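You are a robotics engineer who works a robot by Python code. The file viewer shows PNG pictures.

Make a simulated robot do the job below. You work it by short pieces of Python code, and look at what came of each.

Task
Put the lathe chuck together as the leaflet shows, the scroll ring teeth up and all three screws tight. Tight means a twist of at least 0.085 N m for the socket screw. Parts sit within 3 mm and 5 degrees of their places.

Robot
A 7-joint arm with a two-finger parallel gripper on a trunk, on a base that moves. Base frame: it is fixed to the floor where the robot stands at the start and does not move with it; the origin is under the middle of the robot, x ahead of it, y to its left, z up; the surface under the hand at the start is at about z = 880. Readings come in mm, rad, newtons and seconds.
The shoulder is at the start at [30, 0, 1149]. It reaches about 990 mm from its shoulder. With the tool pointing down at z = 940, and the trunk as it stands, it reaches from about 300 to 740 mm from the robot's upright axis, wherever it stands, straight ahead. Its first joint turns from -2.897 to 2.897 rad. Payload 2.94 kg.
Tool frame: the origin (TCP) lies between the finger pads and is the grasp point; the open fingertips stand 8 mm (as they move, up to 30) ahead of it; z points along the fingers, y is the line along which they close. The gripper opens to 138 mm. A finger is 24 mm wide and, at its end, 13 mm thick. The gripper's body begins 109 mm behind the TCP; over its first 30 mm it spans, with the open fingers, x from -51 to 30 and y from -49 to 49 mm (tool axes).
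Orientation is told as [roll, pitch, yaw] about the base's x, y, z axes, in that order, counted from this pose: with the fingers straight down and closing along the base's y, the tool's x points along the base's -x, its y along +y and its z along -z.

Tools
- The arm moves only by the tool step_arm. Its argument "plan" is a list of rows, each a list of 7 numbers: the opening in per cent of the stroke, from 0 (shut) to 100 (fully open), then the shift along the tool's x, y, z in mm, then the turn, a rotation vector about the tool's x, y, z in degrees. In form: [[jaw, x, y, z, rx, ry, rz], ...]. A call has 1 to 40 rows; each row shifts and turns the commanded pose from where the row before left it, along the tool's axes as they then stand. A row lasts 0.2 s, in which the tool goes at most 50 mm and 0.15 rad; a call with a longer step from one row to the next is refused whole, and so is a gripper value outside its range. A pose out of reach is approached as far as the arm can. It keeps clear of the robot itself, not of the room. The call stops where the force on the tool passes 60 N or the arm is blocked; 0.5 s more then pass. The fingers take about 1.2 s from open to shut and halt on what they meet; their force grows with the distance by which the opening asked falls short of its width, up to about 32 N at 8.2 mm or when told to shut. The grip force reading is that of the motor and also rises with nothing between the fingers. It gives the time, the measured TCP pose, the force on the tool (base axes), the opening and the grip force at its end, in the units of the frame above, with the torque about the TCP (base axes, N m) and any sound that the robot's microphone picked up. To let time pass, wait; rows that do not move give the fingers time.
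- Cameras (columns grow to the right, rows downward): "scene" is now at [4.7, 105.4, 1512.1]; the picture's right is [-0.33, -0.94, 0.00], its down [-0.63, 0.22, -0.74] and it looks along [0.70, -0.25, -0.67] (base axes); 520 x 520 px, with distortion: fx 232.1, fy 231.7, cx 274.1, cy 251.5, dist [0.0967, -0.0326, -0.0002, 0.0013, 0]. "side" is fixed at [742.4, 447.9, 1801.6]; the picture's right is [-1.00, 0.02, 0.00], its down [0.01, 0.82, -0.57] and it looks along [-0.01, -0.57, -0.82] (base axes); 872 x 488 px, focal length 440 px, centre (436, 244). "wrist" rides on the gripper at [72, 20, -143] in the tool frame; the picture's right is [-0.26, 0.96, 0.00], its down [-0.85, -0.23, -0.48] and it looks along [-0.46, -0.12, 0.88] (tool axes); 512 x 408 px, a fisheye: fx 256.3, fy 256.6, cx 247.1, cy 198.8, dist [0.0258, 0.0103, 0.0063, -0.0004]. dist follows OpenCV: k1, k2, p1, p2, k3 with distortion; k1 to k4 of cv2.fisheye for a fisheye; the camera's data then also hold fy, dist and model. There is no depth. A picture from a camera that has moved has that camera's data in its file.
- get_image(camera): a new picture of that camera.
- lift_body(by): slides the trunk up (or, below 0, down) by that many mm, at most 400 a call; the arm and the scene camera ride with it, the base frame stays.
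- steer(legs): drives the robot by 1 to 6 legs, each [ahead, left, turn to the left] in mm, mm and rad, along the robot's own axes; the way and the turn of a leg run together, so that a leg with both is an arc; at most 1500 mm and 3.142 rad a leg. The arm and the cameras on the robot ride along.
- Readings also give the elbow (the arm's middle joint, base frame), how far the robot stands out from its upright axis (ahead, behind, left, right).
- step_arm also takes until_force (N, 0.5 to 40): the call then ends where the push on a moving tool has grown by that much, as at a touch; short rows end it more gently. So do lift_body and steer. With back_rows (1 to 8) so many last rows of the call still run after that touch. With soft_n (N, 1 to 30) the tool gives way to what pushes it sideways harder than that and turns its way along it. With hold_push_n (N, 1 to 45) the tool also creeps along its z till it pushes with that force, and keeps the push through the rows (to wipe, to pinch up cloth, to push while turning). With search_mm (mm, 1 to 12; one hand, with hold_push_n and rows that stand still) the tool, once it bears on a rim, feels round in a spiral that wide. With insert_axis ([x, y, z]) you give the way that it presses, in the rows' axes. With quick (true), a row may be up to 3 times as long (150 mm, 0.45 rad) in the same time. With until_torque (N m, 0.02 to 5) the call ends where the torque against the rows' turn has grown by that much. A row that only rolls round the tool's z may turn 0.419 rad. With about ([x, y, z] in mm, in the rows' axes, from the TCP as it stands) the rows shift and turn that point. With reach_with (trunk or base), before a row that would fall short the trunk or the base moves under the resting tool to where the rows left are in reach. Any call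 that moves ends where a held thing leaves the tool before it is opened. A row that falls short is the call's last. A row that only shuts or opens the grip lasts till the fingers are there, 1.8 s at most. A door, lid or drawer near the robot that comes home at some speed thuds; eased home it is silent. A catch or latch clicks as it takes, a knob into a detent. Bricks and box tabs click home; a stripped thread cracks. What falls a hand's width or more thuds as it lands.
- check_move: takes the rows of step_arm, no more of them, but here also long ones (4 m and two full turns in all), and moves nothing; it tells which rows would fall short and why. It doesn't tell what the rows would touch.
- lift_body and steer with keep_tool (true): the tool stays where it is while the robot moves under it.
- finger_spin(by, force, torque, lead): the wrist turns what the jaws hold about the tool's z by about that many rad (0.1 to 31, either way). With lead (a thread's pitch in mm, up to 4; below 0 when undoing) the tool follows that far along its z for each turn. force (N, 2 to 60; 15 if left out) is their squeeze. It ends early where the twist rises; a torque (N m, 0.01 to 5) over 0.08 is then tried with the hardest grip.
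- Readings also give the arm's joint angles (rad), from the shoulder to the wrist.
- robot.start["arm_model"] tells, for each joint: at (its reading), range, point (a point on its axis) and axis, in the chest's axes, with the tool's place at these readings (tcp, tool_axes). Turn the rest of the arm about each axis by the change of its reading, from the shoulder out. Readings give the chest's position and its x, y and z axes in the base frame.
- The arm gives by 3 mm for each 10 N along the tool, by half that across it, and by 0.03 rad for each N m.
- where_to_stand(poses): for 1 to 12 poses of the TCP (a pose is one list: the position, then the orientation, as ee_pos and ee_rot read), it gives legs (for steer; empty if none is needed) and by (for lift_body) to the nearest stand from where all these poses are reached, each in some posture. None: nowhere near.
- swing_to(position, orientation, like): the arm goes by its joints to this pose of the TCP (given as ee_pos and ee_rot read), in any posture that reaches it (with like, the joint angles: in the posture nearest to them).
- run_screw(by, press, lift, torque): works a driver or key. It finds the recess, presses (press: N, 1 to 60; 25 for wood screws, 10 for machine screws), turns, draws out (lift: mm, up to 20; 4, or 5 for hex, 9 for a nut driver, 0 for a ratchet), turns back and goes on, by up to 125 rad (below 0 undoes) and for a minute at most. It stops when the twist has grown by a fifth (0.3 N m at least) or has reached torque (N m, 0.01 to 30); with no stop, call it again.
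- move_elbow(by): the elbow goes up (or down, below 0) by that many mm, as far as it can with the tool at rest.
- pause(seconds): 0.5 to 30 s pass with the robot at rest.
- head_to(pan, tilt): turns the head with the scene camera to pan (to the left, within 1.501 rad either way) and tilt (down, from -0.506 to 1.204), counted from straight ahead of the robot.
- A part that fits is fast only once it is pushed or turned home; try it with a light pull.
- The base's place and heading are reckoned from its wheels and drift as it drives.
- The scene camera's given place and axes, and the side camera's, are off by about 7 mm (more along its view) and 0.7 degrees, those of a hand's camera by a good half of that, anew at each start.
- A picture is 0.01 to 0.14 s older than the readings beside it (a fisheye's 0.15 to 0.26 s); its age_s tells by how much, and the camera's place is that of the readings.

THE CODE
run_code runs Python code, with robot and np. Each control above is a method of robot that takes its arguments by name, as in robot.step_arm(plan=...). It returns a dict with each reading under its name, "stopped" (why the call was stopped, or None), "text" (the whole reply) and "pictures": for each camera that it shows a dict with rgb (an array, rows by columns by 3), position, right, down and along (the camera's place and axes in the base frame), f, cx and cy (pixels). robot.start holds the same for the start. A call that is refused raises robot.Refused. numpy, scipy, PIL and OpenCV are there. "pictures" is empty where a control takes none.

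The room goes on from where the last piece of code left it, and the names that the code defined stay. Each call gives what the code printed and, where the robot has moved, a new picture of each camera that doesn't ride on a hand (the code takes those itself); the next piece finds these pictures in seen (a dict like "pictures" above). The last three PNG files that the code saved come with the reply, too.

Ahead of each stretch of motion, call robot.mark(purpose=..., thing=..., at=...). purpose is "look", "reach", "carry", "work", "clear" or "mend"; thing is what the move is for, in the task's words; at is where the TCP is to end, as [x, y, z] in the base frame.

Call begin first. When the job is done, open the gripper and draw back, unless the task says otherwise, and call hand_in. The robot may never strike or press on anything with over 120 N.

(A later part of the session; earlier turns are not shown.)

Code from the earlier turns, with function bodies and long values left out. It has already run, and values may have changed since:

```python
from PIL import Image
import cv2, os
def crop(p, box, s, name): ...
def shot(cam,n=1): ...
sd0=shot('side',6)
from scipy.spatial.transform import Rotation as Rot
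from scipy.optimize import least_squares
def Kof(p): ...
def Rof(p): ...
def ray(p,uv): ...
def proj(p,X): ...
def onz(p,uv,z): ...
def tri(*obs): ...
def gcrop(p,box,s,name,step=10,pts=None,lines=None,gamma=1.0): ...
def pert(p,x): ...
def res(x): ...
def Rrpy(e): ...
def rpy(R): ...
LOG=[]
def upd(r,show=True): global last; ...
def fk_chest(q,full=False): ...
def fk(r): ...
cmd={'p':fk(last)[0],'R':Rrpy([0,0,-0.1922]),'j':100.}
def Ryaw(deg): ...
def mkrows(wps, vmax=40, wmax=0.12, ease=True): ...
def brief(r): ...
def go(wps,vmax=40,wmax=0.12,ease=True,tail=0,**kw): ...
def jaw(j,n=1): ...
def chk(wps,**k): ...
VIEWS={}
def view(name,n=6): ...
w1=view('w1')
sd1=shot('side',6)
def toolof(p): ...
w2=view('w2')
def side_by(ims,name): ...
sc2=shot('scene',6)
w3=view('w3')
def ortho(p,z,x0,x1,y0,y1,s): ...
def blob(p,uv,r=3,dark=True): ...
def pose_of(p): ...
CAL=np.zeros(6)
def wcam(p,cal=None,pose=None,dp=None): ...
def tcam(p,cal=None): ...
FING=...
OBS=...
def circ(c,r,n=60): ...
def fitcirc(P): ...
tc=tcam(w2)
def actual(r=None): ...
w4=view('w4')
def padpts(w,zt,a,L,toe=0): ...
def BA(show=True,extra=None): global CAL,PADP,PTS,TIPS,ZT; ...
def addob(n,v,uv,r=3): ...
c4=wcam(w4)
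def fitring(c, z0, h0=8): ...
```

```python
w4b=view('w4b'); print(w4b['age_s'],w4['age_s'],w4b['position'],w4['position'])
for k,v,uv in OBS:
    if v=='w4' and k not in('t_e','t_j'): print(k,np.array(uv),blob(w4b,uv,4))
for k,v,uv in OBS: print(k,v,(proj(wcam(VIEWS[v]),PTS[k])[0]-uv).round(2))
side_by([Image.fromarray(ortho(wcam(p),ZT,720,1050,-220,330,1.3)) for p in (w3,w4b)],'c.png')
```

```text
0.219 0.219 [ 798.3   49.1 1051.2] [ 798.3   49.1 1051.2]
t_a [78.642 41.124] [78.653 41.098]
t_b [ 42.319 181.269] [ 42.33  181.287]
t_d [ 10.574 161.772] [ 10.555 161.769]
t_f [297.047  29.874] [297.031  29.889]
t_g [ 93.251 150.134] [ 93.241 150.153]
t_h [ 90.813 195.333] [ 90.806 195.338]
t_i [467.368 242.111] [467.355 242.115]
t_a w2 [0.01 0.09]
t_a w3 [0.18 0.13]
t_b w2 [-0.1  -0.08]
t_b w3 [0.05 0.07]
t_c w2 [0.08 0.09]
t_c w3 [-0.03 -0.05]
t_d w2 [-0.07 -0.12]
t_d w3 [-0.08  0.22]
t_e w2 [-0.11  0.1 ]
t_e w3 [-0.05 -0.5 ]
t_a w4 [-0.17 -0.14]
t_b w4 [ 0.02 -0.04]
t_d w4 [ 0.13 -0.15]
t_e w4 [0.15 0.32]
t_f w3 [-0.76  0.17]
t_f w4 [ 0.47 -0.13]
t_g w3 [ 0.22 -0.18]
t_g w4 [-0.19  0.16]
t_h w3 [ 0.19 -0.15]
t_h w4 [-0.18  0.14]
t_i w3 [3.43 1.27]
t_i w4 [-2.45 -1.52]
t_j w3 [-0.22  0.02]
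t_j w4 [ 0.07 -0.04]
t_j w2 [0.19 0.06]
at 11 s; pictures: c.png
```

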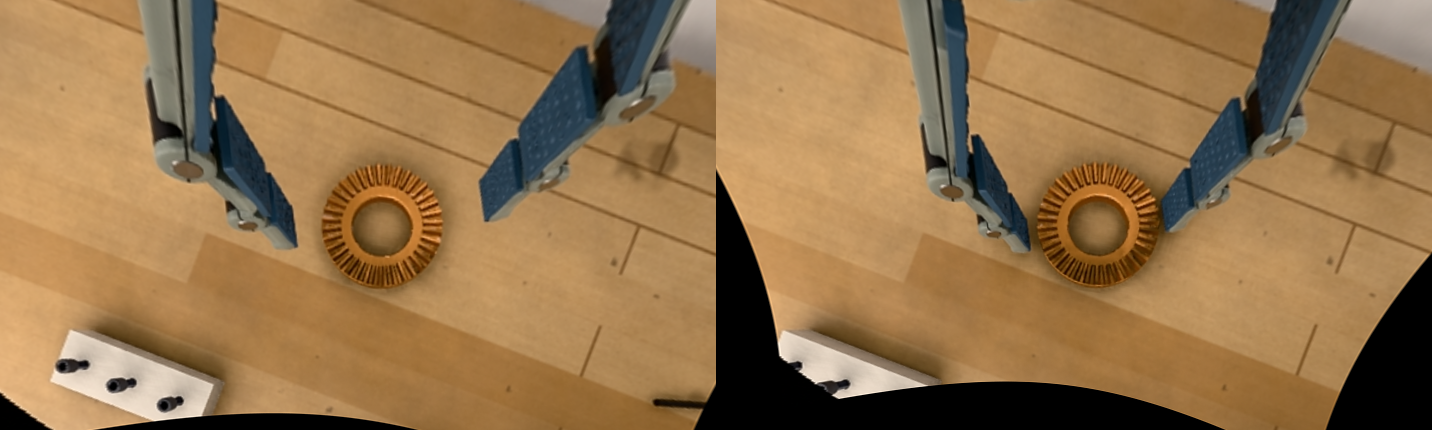

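```python
def patch(c,X,half=9,s=1.5):
    g=np.arange(-half*s,half*s+.1)/s; A,B=np.meshgrid(g,g,indexing='ij')
    uv=proj(c,np.c_[X[0]+A.ravel(),X[1]+B.ravel(),np.full(A.size,X[2])]).reshape(*A.shape,2).astype(np.float32)
    if uv.min()<1 or uv[...,0].max()>c['rgb'].shape[1]-2 or uv[...,1].max()>c['rgb'].shape[0]-2: return None
    return cv2.remap(c['rgb'].astype(np.float32),uv[...,0],uv[...,1],cv2.INTER_CUBIC)
def iswood(a):
    if a is None: return False
    r,g,b=a[...,0],a[...,1],a[...,2]; return ((r>95)&(b/r.clip(1)<.66)&(b/r.clip(1)>.2)&(g/r.clip(1)>.62)&(g/r.clip(1)<.88)).all()
MARKS={}
def findmarks(v,thr=5.0):
    c=wcam(VIEWS[v]); g=c['rgb'].astype(np.float32).mean(2); out=[]
    s=cv2.GaussianBlur(g,(0,0),1.5); xx=cv2.Sobel(s,-1,2,0,ksize=1); yy=cv2.Sobel(s,-1,0,2,ksize=1); xy=cv2.Sobel(s,-1,1,1,ksize=3)/4
    lam=((xx+yy)/2-np.sqrt(((xx-yy)/2)**2+xy**2))*10; mx=cv2.dilate(lam,np.ones((9,9)))
    for y,x in zip(*np.where((lam==mx)&(lam>thr))):
        if ray(c,(x,y))[0,2]>-.35: continue
        X=onz(c,(x,y),ZT)
        if not iswood(patch(c,X,10)): continue
        if any(np.linalg.norm(X[:2]-m['X'][:2])<8 for m in MARKS.values()): continue
        n='t_%d'%len(MARKS); MARKS[n]={'X':X,'v':v,'uv':(float(x),float(y))}; out.append(n)
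    return out
def matchmarks(v,names=None):
    c=wcam(VIEWS[v]); k=0
    for n,m in MARKS.items():
        if m['v']==v or any(o[0]==n and o[1]==v for o in OBS): continue
        c0=wcam(VIEWS[m['v']]); X=onz(c0,m['uv'],ZT)
        if (X-c['position'])@c['along']<30 or np.linalg.norm(X-c['position'])>520: continue
        b=patch(c,X,12); a=patch(c0,X,8)
        if a is None or not iswood(b): continue
        a=cv2.GaussianBlur(a.mean(2),(0,0),1.2); b=cv2.GaussianBlur(b.mean(2),(0,0),1.2)
        M=cv2.matchTemplate(b,a,cv2.TM_CCOEFF_NORMED); i,j=np.unravel_index(M.argmax(),M.shape)
        if M.max()<.85 or i in(0,len(M)-1) or j in (0,len(M)-1): continue
        Hh=np.array([[M[i+1,j]+M[i-1,j]-2*M[i,j],(M[i+1,j+1]+M[i-1,j-1]-M[i+1,j-1]-M[i-1,j+1])/4],[0,M[i,j+1]+M[i,j-1]-2*M[i,j]]]); Hh[1,0]=Hh[0,1]
        if np.linalg.eigvalsh(Hh).max()>-.012: continue
        d=-np.linalg.solve(Hh,[(M[i+1,j]-M[i-1,j])/2,(M[i,j+1]-M[i,j-1])/2]); sh=(np.array([i,j])+d-(len(M)-1)/2)/1.5
        if not any(o[0]==n and o[1]==m['v'] for o in OBS): OBS.append((n,m['v'],m['uv']))
        OBS.append((n,v,tuple(proj(c,X+[*sh,0])[0]))); k+=1
    return k
OBS=[]; PTS={}
print(len(findmarks('w3',4)),len(findmarks('w4',4)),len(findmarks('w2',4)))
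print([matchmarks(v) for v in ('w2','w3','w4')])
BA(); c4=wcam(w4); print(w4['pose'][0],fitring(c4,ZT))
side_by([gcrop(VIEWS[v],(0,0,512,408),1.2,None,step=0,pts=[o[2] for o in OBS if o[1]==v]) for v in ('w2','w3','w4')],'a.png')
```

```text
171 76 118
[21, 8, 32]
finger 138 1.13
finger 107.5 0.68
finger 99.5 0.84
w2 25 err 0.37 t_33 [ 0.06 -0.22  0.13] [-0.06  0.03  0.01]
w3 45 err 0.36 t_104 [0.56 0.35 0.  ] [ 0.04 -0.06  0.02]
w4 37 err 0.29 t_104 [-0.64 -0.12 -0.13] [ 0.01  0.03 -0.05]
cost 23.1 cal [0.413 3.024 1.736] [ 0.005 -0.331  0.384] sd [0.553 0.413 1.111] [0.108 0.116 0.099] zt 878.49 1.38 a,L,dw,toe [11.759 32.335  0.326  1.716] tips [ 7.91  20.214 22.656]
[872.833  38.428 908.815] (array([872.431,  36.862,  22.159,  44.24 ,   8.396]), array([-0.152,  0.14 ,  0.206, -0.172, -0.022, -0.07 ,  0.07 ]))
at 11 s; pictures: a.png
```

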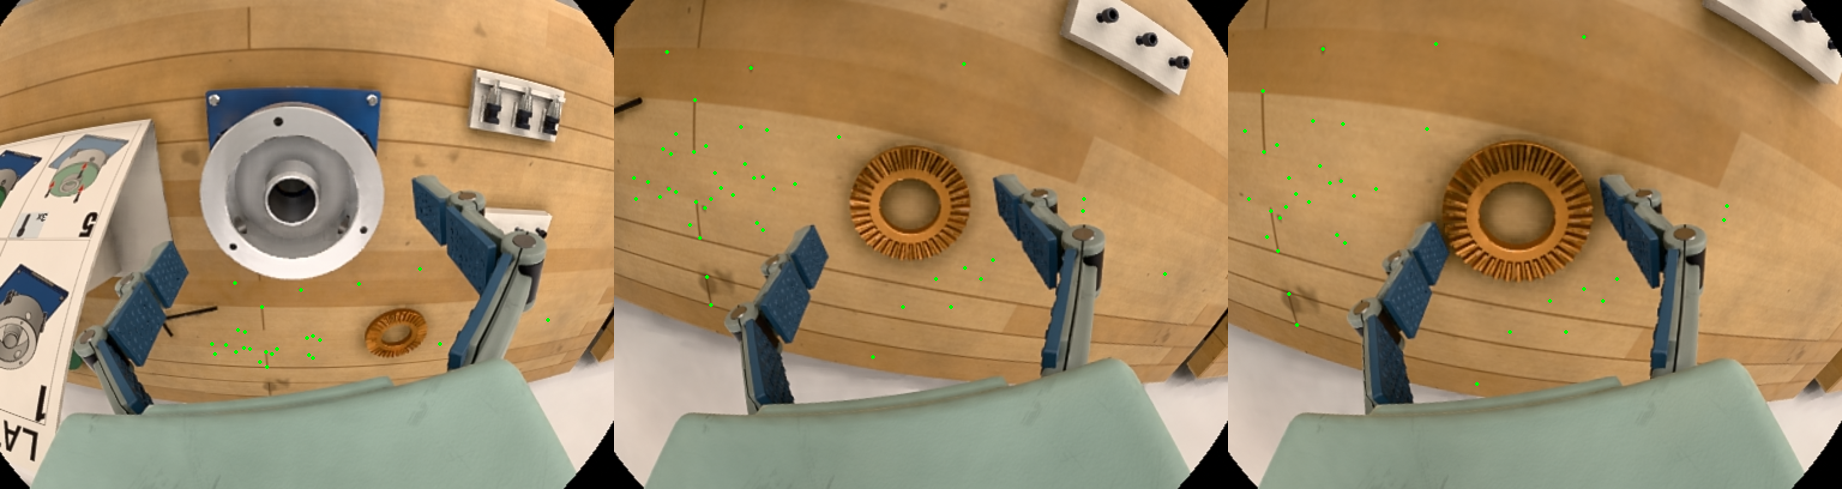

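```python
robot.mark(purpose='reach',thing='scroll ring',at=[872.4,37,907])
def rel(d,j=None,rv=(0,0,0)):
    # one row from a base-frame shift; updates cmd
    d=np.array(d,float); j=cmd['j'] if j is None else j; row=[float(j),*map(float,cmd['R'].T@d),*map(float,rv)]
    cmd['p']=cmd['p']+d; cmd['R']=cmd['R']@Rot.from_rotvec(np.radians(rv)).as_matrix(); cmd['j']=j; return row
def run(rows,**kw):
    r=upd(robot.step_arm(plan=rows,**kw),False); LOG[-1]['cmd']=dict(cmd); brief(r); return r
run([rel([-0.4,-1.4,-1.7],68),rel([0,0,0],55),rel([0,0,0]),rel([0,0,0])])
w5=view('w5'); gcrop(w5,(140,110,350,270),6,'b.png')
c2=wcam(w2); hs=[blob(w2,u,5) for u in [(231.7,100.9),(302.6,191.4),(194.1,205.3)]]; hs1=[blob(w1,u,2) for u in [(487.8,96.6),(499.3,136),(467.7,142.3)]]
print(hs,hs1)
for a,b in zip(hs,hs1): print(tri((c2,a),(wcam(w1),b)))
```

```text
t 12.3 stop: None | cmd [873.6  36.1 906.8] [0. 0. 8.] | ee [874.5, 37.0, 908.2] [ 0.  -0.1  8. ] | fk [872.3  38.  907.6] [-0.1 -0.   8.1]
   F [-0.5, -0.1, -1.0] T [-0.15, 0.0, -0.03] w 88.8 g 32.6 q [-0.456, 1.173, -0.168, 0.726, 0.162, 1.251, 0.005] trunk [-369.0, 84.0] chest [170.1, -96.3, 1149.6]
    {'mean force': [-1.25, -0.23, 0.26], "joints allow a turn about the tool's z of": [3.142, -3.142]}
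[array([231.653, 101.057]), array([302.795, 191.673]), array([193.978, 205.456])] [array([487.727,  96.851]), array([499.284, 136.031]), array([467.636, 142.482])]
(array([552.28 ,  -2.707, 972.178]), [0.81, 0.81])
(array([646.901,  27.339, 971.29 ]), [0.05, 0.05])
(array([624.498, -69.537, 972.725]), [0.05, 0.05])
at 12 s; pictures: scene, side, b.png
```

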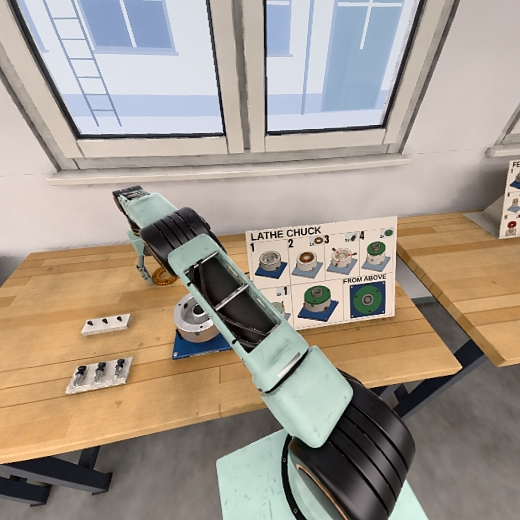

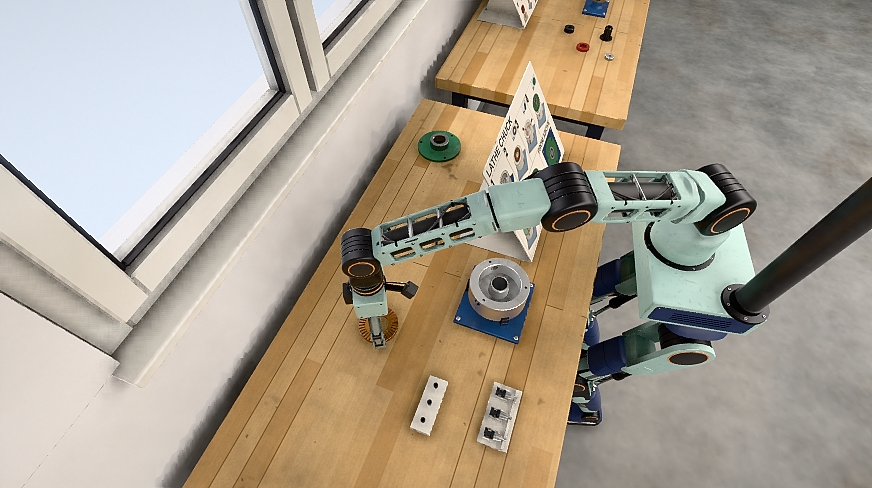

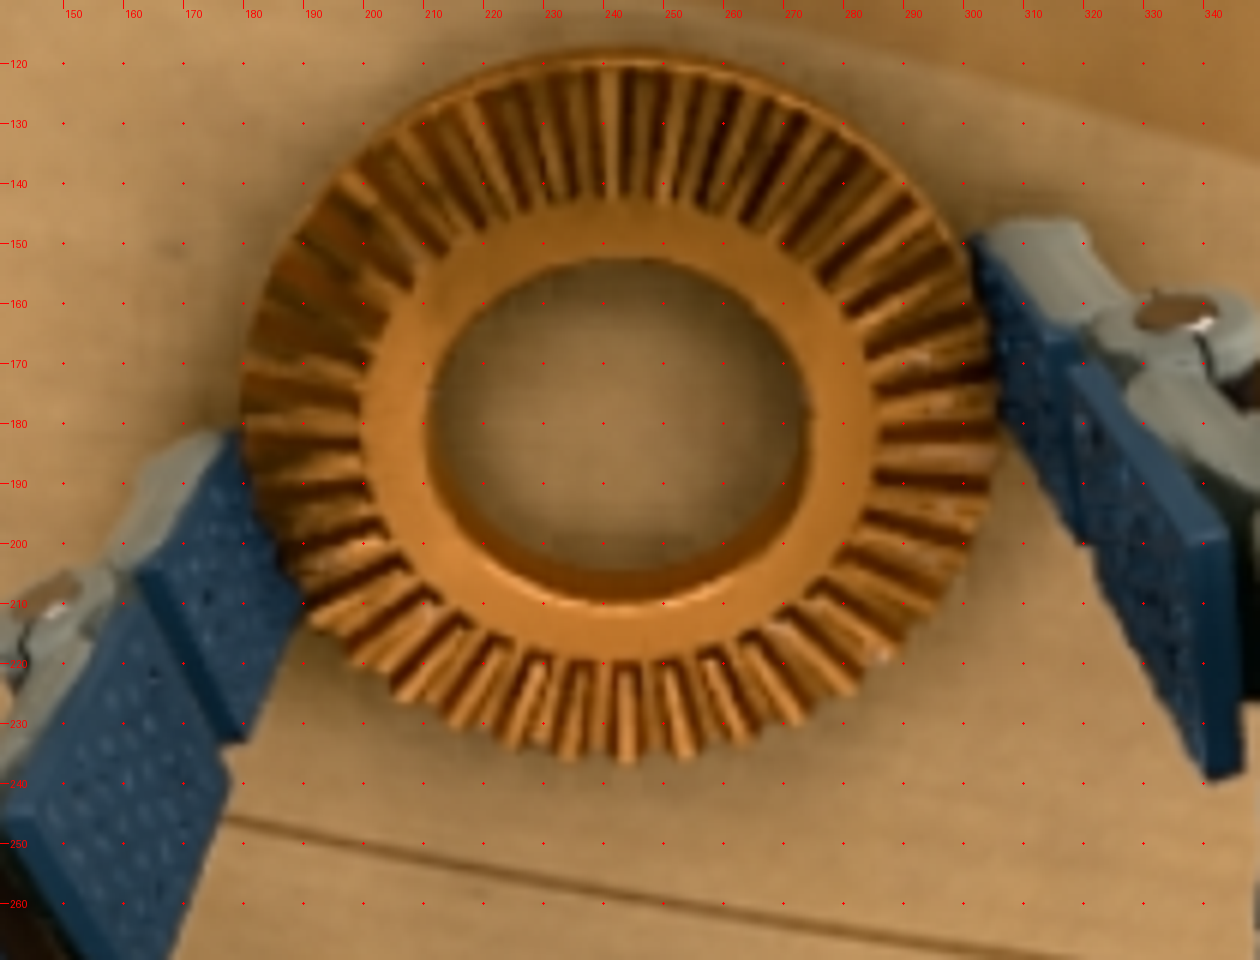

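```python
robot.mark(purpose='carry',thing='scroll ring',at=[608,-15,999])
go([([868,35,935],None,None),([800,22,1010],None,None),([700,3,1030],None,None),([618,-13,1026],None,None),([608,-15,1012],None,None)],vmax=35,tail=2)
w6=view('w6'); print(pose_of(w6)[0])
gcrop(w6,(130,70,360,280),5.5,'b.png')
```

```text
t 15.2 stop: None | cmd [ 608.  -15. 1012.] [0. 0. 8.] | ee [609.1, -15.7, 1013.9] [ 0.  -0.1  8. ] | fk [ 607.8  -14.8 1013.1] [-0.1 -0.1  8. ]
   F [0.1, 0.1, -4.4] T [0.02, 0.01, 0.0] w 88.8 g 32.4 q [-0.595, 0.276, -0.22, 2.009, 0.077, 0.862, 0.002] trunk [-369.0, 84.0] chest [171.6, -96.8, 1148.5]
    {'mean force': [-0.03, 0.04, -4.87], "joints allow a turn about the tool's z of": [3.84, -3.142]}
[ 608.483  -15.287 1013.321]
at 15 s; pictures: scene, side, b.png
```

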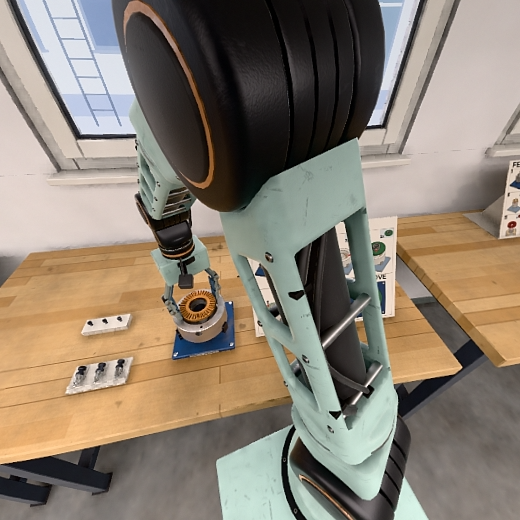

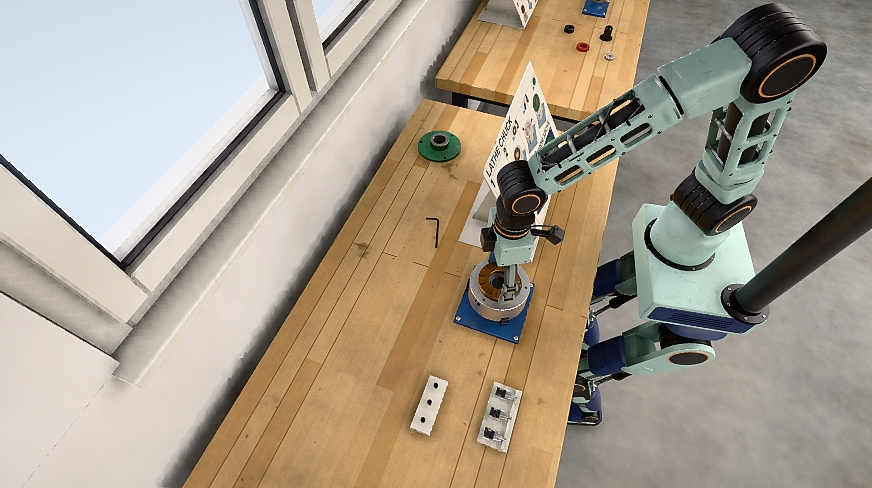

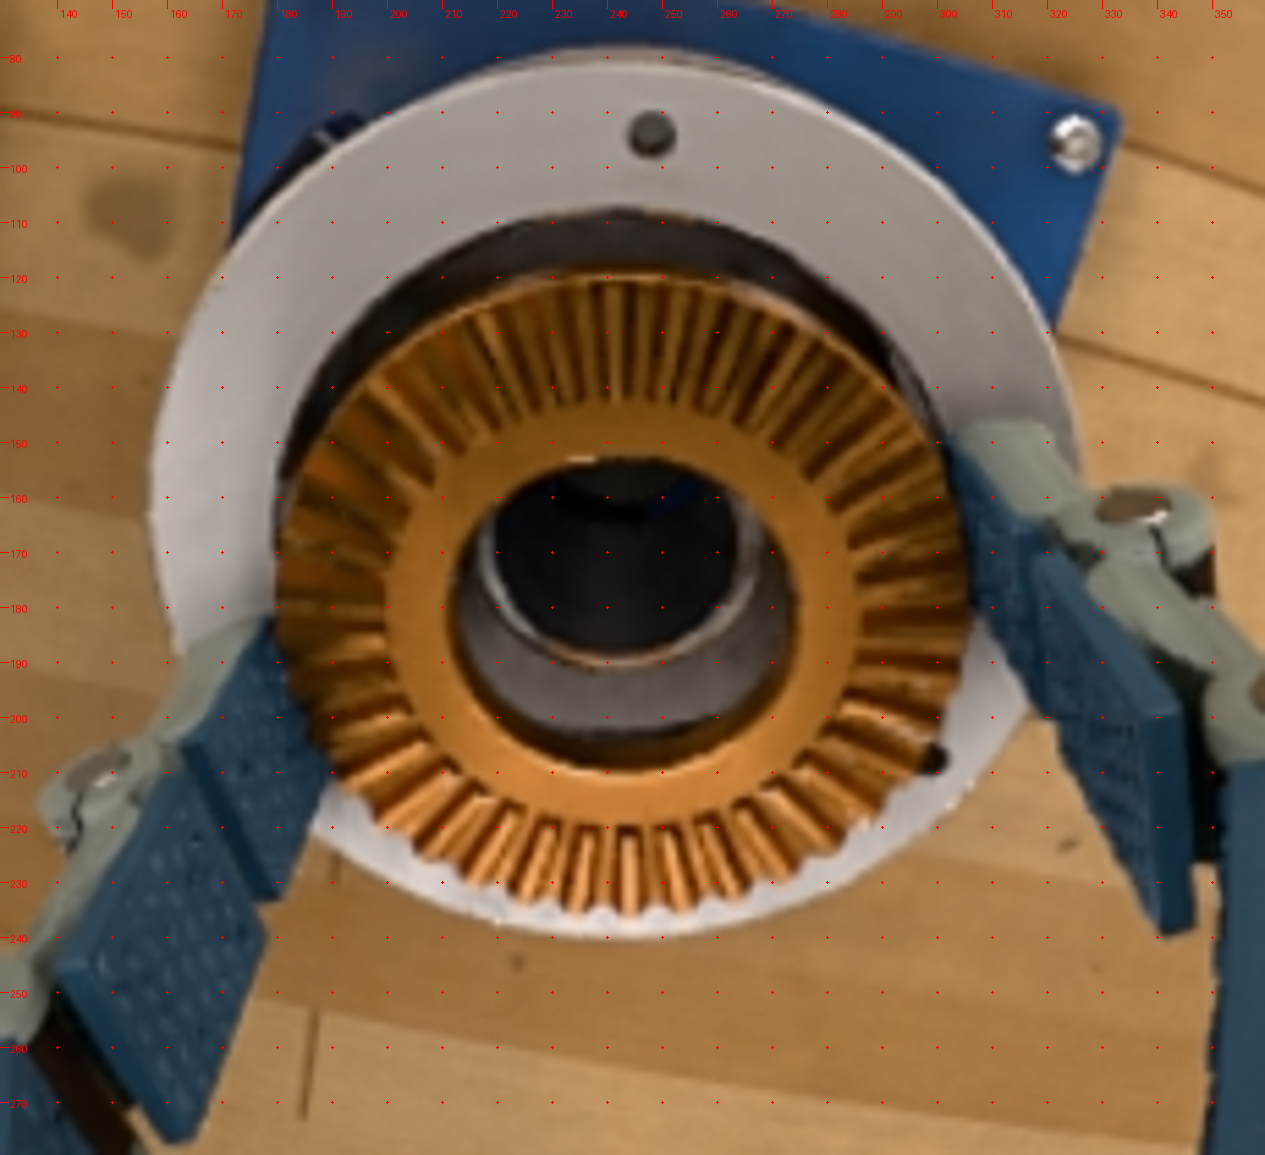

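```python
from scipy.ndimage import map_coordinates, gaussian_filter1d
def edges(c,cen,r,angs,span=2.5,sign=0,chan=None):
    img=c['rgb'].astype(float); out=[]
    for a in np.radians(angs):
        rs=r+np.linspace(-span,span,41); P=np.c_[cen[0]+rs*np.cos(a),cen[1]+rs*np.sin(a),np.full(41,cen[2])]; uv=proj(c,P)
        g=np.array([gaussian_filter1d(map_coordinates(img[...,k],uv[:,::-1].T,order=1),3,order=1) for k in range(3)])
        m=np.linalg.norm(g,axis=0) if sign==0 else sign*g.sum(0)/1.7; i=m.argmax()
        if 1<i<39 and m[i]>0.8:
            t=i+(m[i-1]-m[i+1])/(2*(m[i-1]+m[i+1]-2*m[i])); out.append([np.interp(t,range(41),uv[:,0]),np.interp(t,range(41),uv[:,1])])
    return np.array(out)
def rcirc(c,cen,r,angs,span=2.5,sign=0,fixr=False):
    cen=np.array(cen,float)
    for sp in (span,min(span,1.8)):
        uv=edges(c,cen,r,angs,sp,sign); P=onz(c,uv,cen[2]); r0=r
        s=least_squares(lambda x:np.linalg.norm(P[:,:2]-x[:2],axis=1)-(r0 if fixr else x[2]),[*cen[:2],r],loss='cauchy',f_scale=.2); cen[:2]=s.x[:2]; r=s.x[2]
    return cen,round(float(r),2),round(float(np.median(np.abs(s.fun))),2),len(uv)
for n,u in zip('ABC',hs): OBS.append(('h'+n,'w2',tuple(u)))
for n,u in zip('ABC',hs1): OBS.append(('h'+n,'w1',tuple(u)))
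addob('hA','w6',(248,94),6)
findmarks('w6',5); print(matchmarks('w6'),matchmarks('w2'),matchmarks('w1'))
def extra(X,zt):
    H=np.array([X['hA'],X['hB'],X['hC']]); d=np.linalg.norm(H-np.roll(H,1,0),axis=1); return np.r_[(H[:,2]-H[:,2].mean())/.1,(d-d.mean())/.2]
BA(extra=extra); H=np.array([PTS['h'+k] for k in 'ABC']); CC=H.mean(0); print(H,CC)
for v in ('w2','w6'): print(v,rcirc(wcam(VIEWS[v]),CC,66,np.r_[-55:55:3,105:150:3,215:255:3]))
print('pocket',rcirc(wcam(w2),CC,46.5,np.r_[-100:100:3]), rcirc(wcam(w6),CC,46.5,np.r_[115:235:3]))
print('hub',rcirc(wcam(w2),CC-[0,0,3],17,np.r_[0:360:5],sign=1))
t6=tcam(w6); print('ring in tool',rcirc(t6,[0,0,21],22.2,np.r_[0:360:5],sign=1),rcirc(tcam(w5),[0,0,21],22.2,np.r_[0:360:5]),w6['pose'][0],np.degrees(rpy(w6['pose'][1])))
gcrop(w6,(130,70,360,280),5.5,'b.png',lines=[proj(wcam(w6),circ(CC,r)) for r in (66,46.5)]+[proj(t6,circ([0,0,z],r)) for z,r in ((21,22.2),(29,44.2))])
```

```text
65 1 0
finger 138 1.08
finger 107.5 0.59
finger 99.5 0.95
w1 3 err 0.24 hA [-0.01  0.17  0.3 ] [ 0.05 -0.01  0.01]
w2 71 err 0.4 t_33 [-0.23 -1.16  0.7 ] [-0.09  0.12  0.02]
w3 47 err 0.37 t_104 [0.66 0.14 0.19] [ 0.04 -0.06  0.01]
w4 40 err 0.29 t_104 [-0.54 -0.18 -0.1 ] [-0.02  0.02 -0.05]
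w6 66 err 0.33 t_182 [ 0.15  0.88 -1.7 ] [ 0.02 -0.06  0.02]
cost 43.0 cal [0.399 2.46  1.742] [-0.127 -0.327  0.261] sd [0.523 0.314 1.102] [0.078 0.093 0.077] zt 877.74 1.29 a,L,dw,toe [11.756 32.345  0.247  1.679] tips [ 7.915 20.187 22.625]
[[551.091  -3.11  975.372]
 [644.517  26.297 975.368]
 [623.255 -69.357 975.376]] [606.287 -15.39  975.372]
w2 (array([605.836, -15.047, 975.372]), 65.23, 0.17, 66)
w6 (array([605.946, -15.029, 975.372]), 65.34, 0.15, 66)
pocket (array([605.337, -14.876, 975.372]), 46.42, 0.23, 67) (array([606.203, -15.238, 975.372]), 47.02, 0.14, 40)
hub (array([605.983, -15.353, 972.372]), 16.82, 0.14, 72)
ring in tool (array([-0.543, -0.023, 21.   ]), 22.39, 0.15, 71) (array([-0.428, -0.139, 21.   ]), 22.58, 0.2, 72) [ 608.632  -14.409 1011.62 ] [-0.015 -0.167  8.017]
at 15 s; pictures: b.png
```

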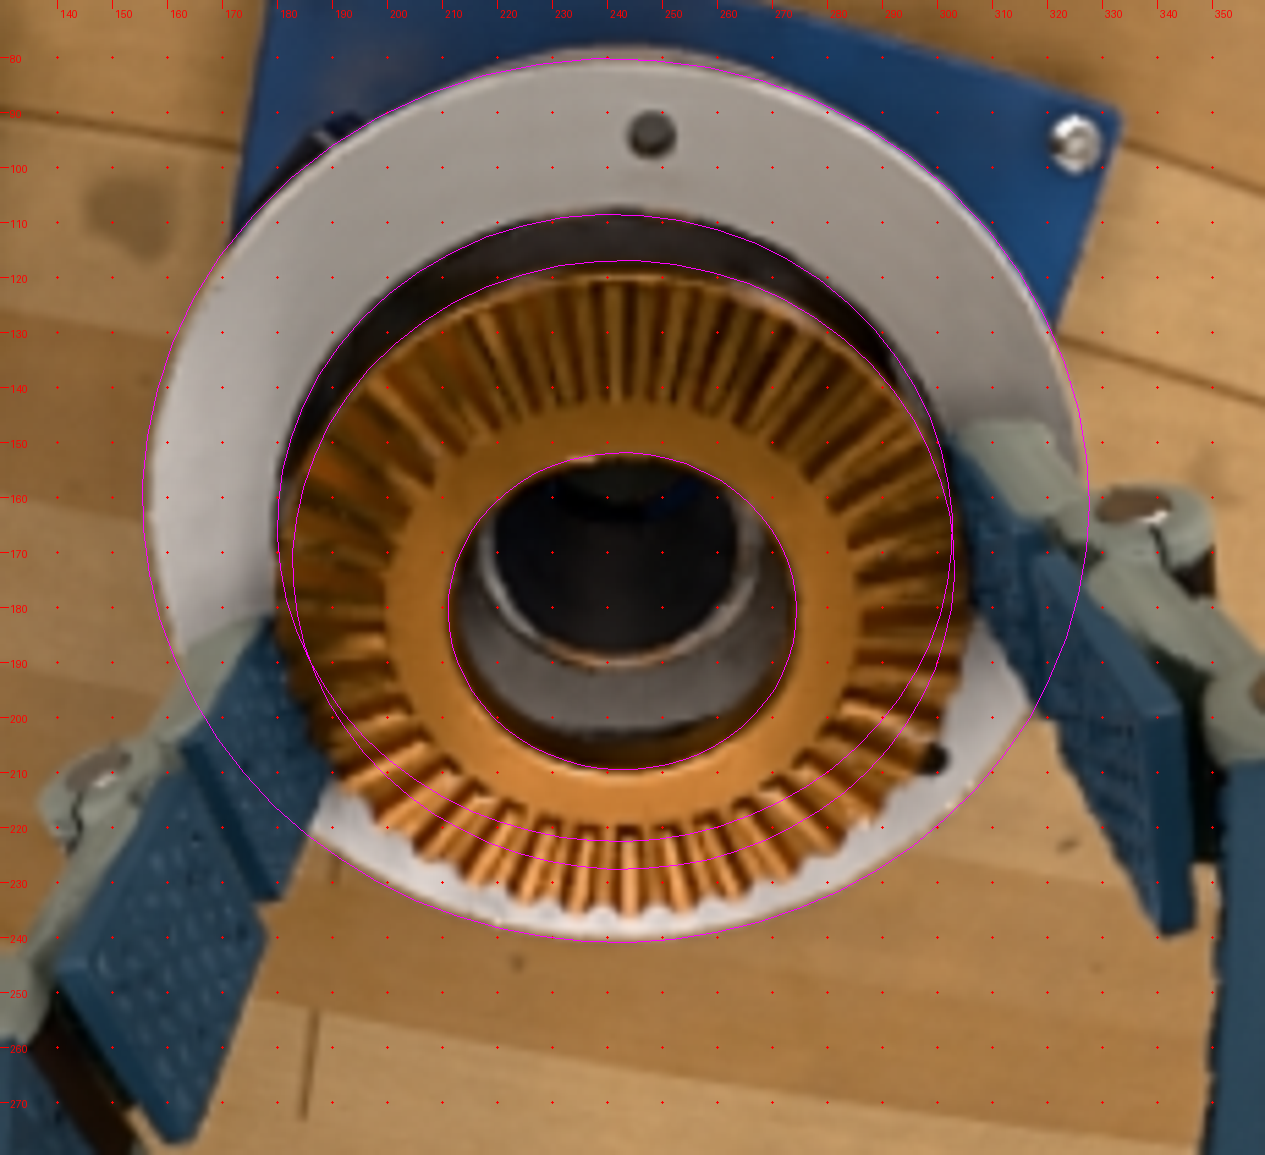

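```python
def resync(r=None):
    p,R=actual(r); cmd['p']=p; LOG[-1]['cmd']=dict(cmd); return p
r=run([rel([-2.4,-0.7,-3])]+[rel([0,0,-2]) for _ in range(3)]+[rel([0,0,-1]) for _ in range(9)],until_force=2.5)
print(r['text'].split('\n')[0]); 
if r['stopped']: print(resync())
w7=view('w7'); c7=wcam(w7)
for z in (972,973.5,975): print(rcirc(c7,[*CC[:2],z],66,np.r_[105:255:3,50:70:3]),rcirc(c7,[*CC[:2],z],47,np.r_[130:220:3],span=1.5))
print('ring in tool',rcirc(tcam(w7),[0,0,21],22.2,np.r_[0:360:5],sign=1),pose_of(w7)[0])
gcrop(w7,(130,70,360,280),5.5,'b.png')
```

```text
t 16.7 stop: stopped in row 5: the force on the tool changed by as much as was asked; the commanded pose now lies on the row's line, as far along as the tool got | cmd [605.6 -15.7 994. ] [0. 0. 8.] | ee [605.9, -14.7, 1004.9] [ 0.  -0.1  8. ] | fk [ 604.9  -14.6 1005.2] [-0.  -0.   8.1]
   F [-0.7, -0.3, -3.4] T [0.04, 0.02, 0.01] w 88.8 g 31.8 q [-0.593, 0.284, -0.216, 2.025, 0.08, 0.84, -0.002] trunk [-370.0, 84.0] chest [171.5, -96.7, 1148.5]
    {"joints allow a turn about the tool's z of": [3.84, -4.014], 'stopped in row 5': "the force on the tool changed by as much as was asked; the commanded pose now lies on the row's line, as far along as the tool got"}
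time_s: 16.7
[ 606.053  -15.489 1005.413]
(array([607.337, -15.963, 972.   ]), 66.91, 0.13, 57) (array([607.439, -16.06 , 972.   ]), 47.89, 0.08, 30)
(array([606.682, -15.853, 973.5  ]), 66.34, 0.13, 57) (array([606.781, -15.94 , 973.5  ]), 47.47, 0.09, 30)
(array([606.058, -15.738, 975.   ]), 65.78, 0.12, 56) (array([606.081, -15.815, 975.   ]), 47.02, 0.08, 30)
ring in tool (array([-0.396, -0.08 , 21.   ]), 22.43, 0.19, 72) [ 606.053  -15.489 1005.413]
at 17 s; pictures: scene, side, b.png
```

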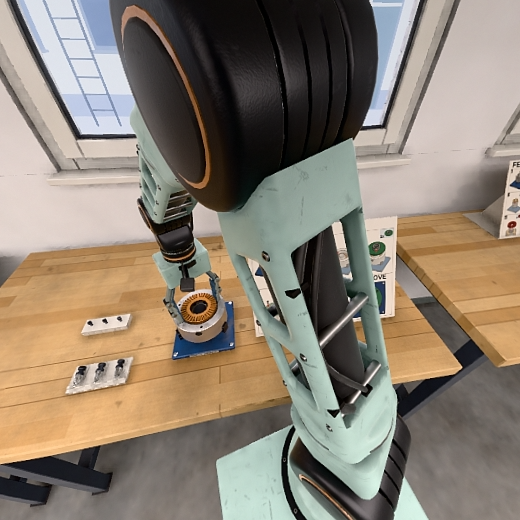

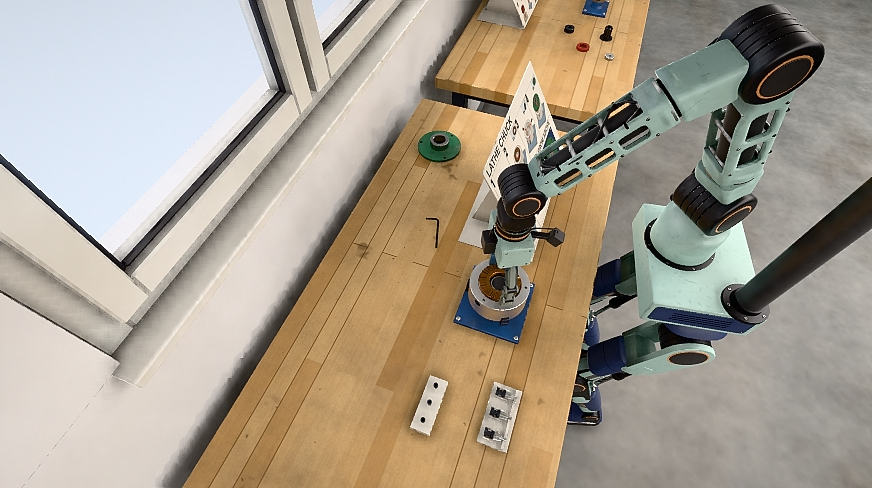

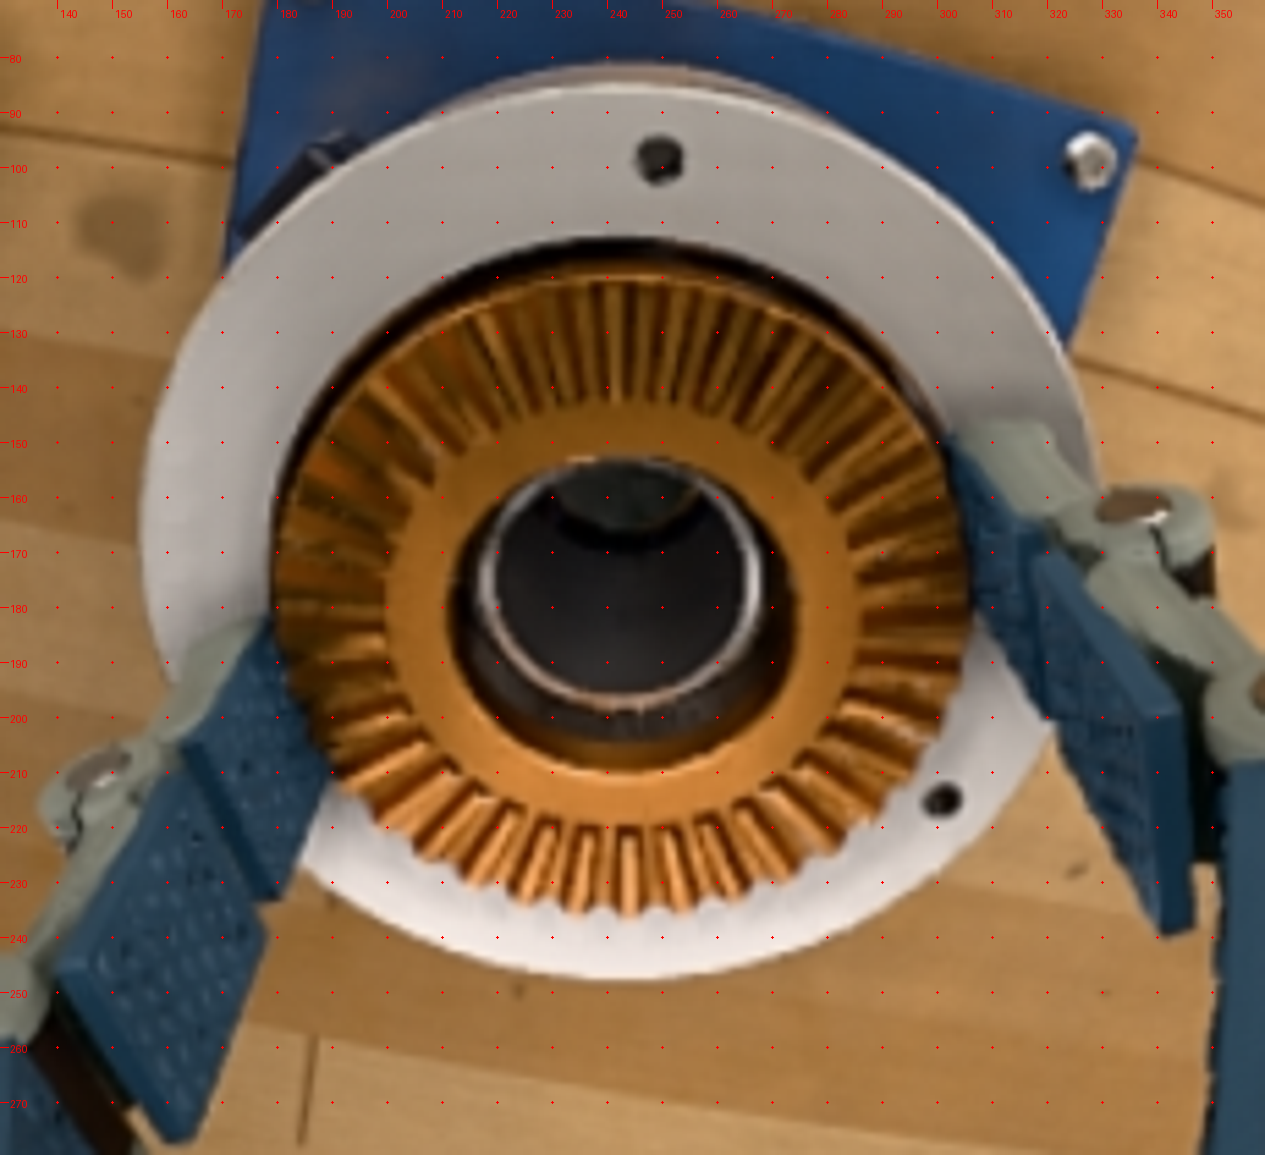

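```python
r=upd(robot.pause(seconds=0.5),False); brief(r)
w7=view('w7'); addob('hA','w7',(249.5,98.6),6); addob('hB','w7',(301,215),5); print(matchmarks('w7'))
BA(extra=extra); H=np.array([PTS['h'+k] for k in 'ABC']); CC=H.mean(0); print(CC,w7['pose'][0])
a=shot('scene',6); b=shot('side',6)
side_by([gcrop(a,(160,275,240,350),9,None),gcrop(b,(460,250,540,325),9,None)],'a.png')
```

```text
t 17.2 stop: None | cmd [ 606.1  -15.5 1005.4] [0. 0. 8.] | ee [605.4, -14.3, 1004.9] [ 0.  -0.1  8. ] | fk [ 604.   -14.  1004.7] [-0.  -0.   8.1]
   F [0.0, -1.3, -2.6] T [0.06, 0.03, -0.02] w 88.8 g 31.8 q [-0.595, 0.283, -0.216, 2.028, 0.08, 0.838, 0.0] trunk [-370.0, 84.0] chest [171.6, -96.8, 1148.5]
    {'mean force': [0.3, -0.28, -2.75]}
73
finger 138 1.19
finger 107.5 0.55
finger 99.5 0.92
w1 3 err 0.29 hA [-0.    0.23  0.41] [ 0.07 -0.02  0.01]
w2 75 err 0.38 t_33 [-0.15 -1.01  1.19] [-0.11  0.14  0.01]
w3 49 err 0.38 t_104 [0.44 0.12 0.74] [ 0.03 -0.05  0.02]
w4 41 err 0.3 t_104 [-0.77 -0.2   0.51] [-0.02  0.03 -0.04]
w6 76 err 0.57 t_405 [ 0.19  1.03 -1.19] [ 0.   -0.04 -0.  ]
w7 75 err 0.56 t_405 [ 0.5  -0.29 -0.67] [ 0.03 -0.04  0.01]
cost 64.8 cal [0.558 2.482 0.821] [-0.129 -0.353  0.262] sd [0.522 0.298 1.166] [0.071 0.084 0.073] zt 879.54 1.34 a,L,dw,toe [11.773 32.496  0.42   1.672] tips [ 7.327 19.524 21.967]
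[606.369 -15.144 976.639] [ 606.485  -14.793 1004.628]
at 17 s; pictures: scene, side, a.png
```

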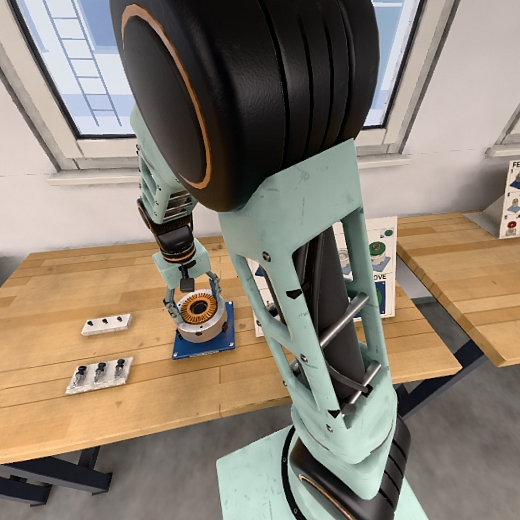

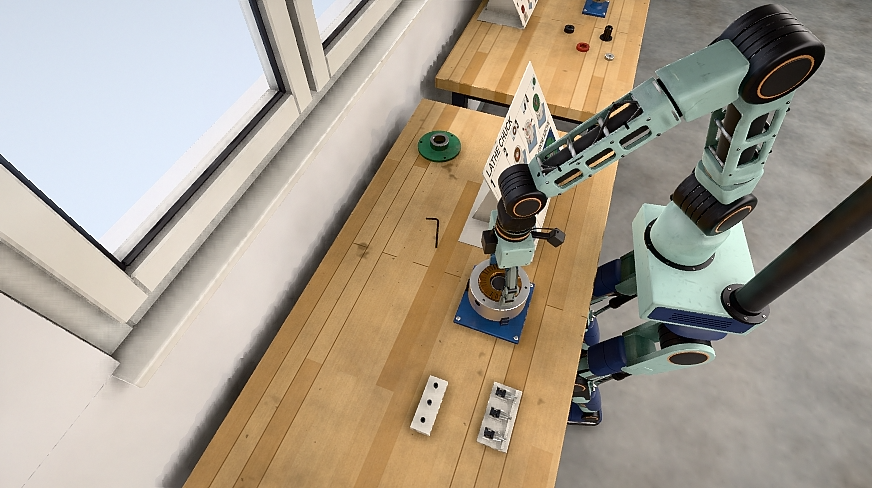

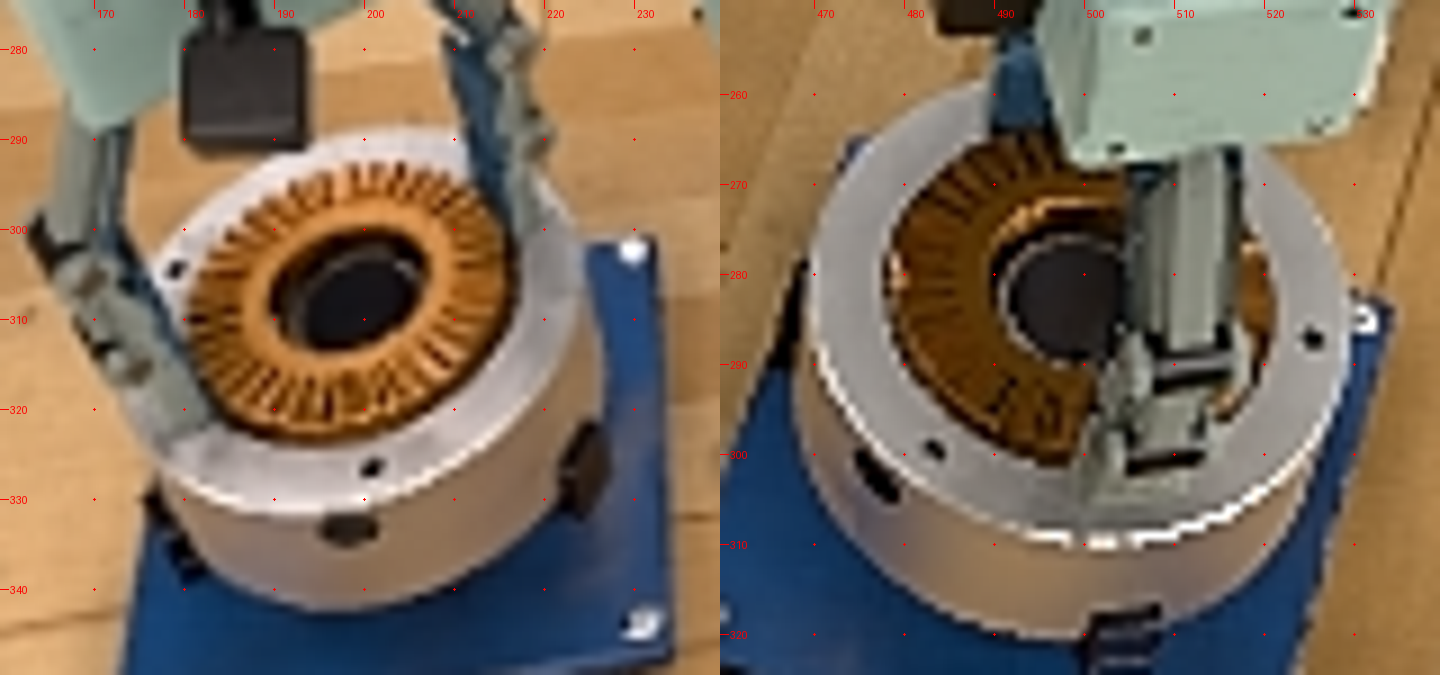

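```python
r=run([rel([0,0,-1.0]),rel([0,0,0]),rel([0,0,0]),rel([0,0,0])])
w8=view('w8'); print(pose_of(w8)[0]); print(blob(w7,(249.5,98.6),6),blob(w8,(249.5,98.6),6),blob(w7,(301,215),5),blob(w8,(301,215),5))
print('ring in tool',rcirc(tcam(w7),[0,0,20],22.2,np.r_[0:360:5],sign=1),rcirc(tcam(w8),[0,0,20],22.2,np.r_[0:360:5],sign=1))
gcrop(w8,(130,70,360,280),5.5,'b.png',gamma=.7)
```

```text
t 18.1 stop: None | cmd [ 606.1  -15.5 1004.4] [0. 0. 8.] | ee [606.0, -15.0, 1005.0] [ 0.  -0.1  8. ] | fk [ 604.   -14.  1004.7] [-0.  -0.   8.1]
   F [0.4, 0.2, -3.4] T [0.0, 0.03, -0.02] w 88.8 g 31.7 q [-0.595, 0.283, -0.216, 2.028, 0.08, 0.838, 0.0] trunk [-370.0, 84.0] chest [171.6, -96.8, 1148.5]
    {'mean force': [1.11, -0.27, -2.83], "joints allow a turn about the tool's z of": [3.84, -4.014]}
[ 606.265  -14.844 1005.338]
[249.687  98.542] [248.802  99.755] [300.973 215.072] [300.466 215.818]
ring in tool (array([-0.288, -0.056, 20.   ]), 22.42, 0.19, 72) (array([-0.216, -0.048, 20.   ]), 22.43, 0.17, 72)
at 18 s; pictures: scene, side, b.png
```

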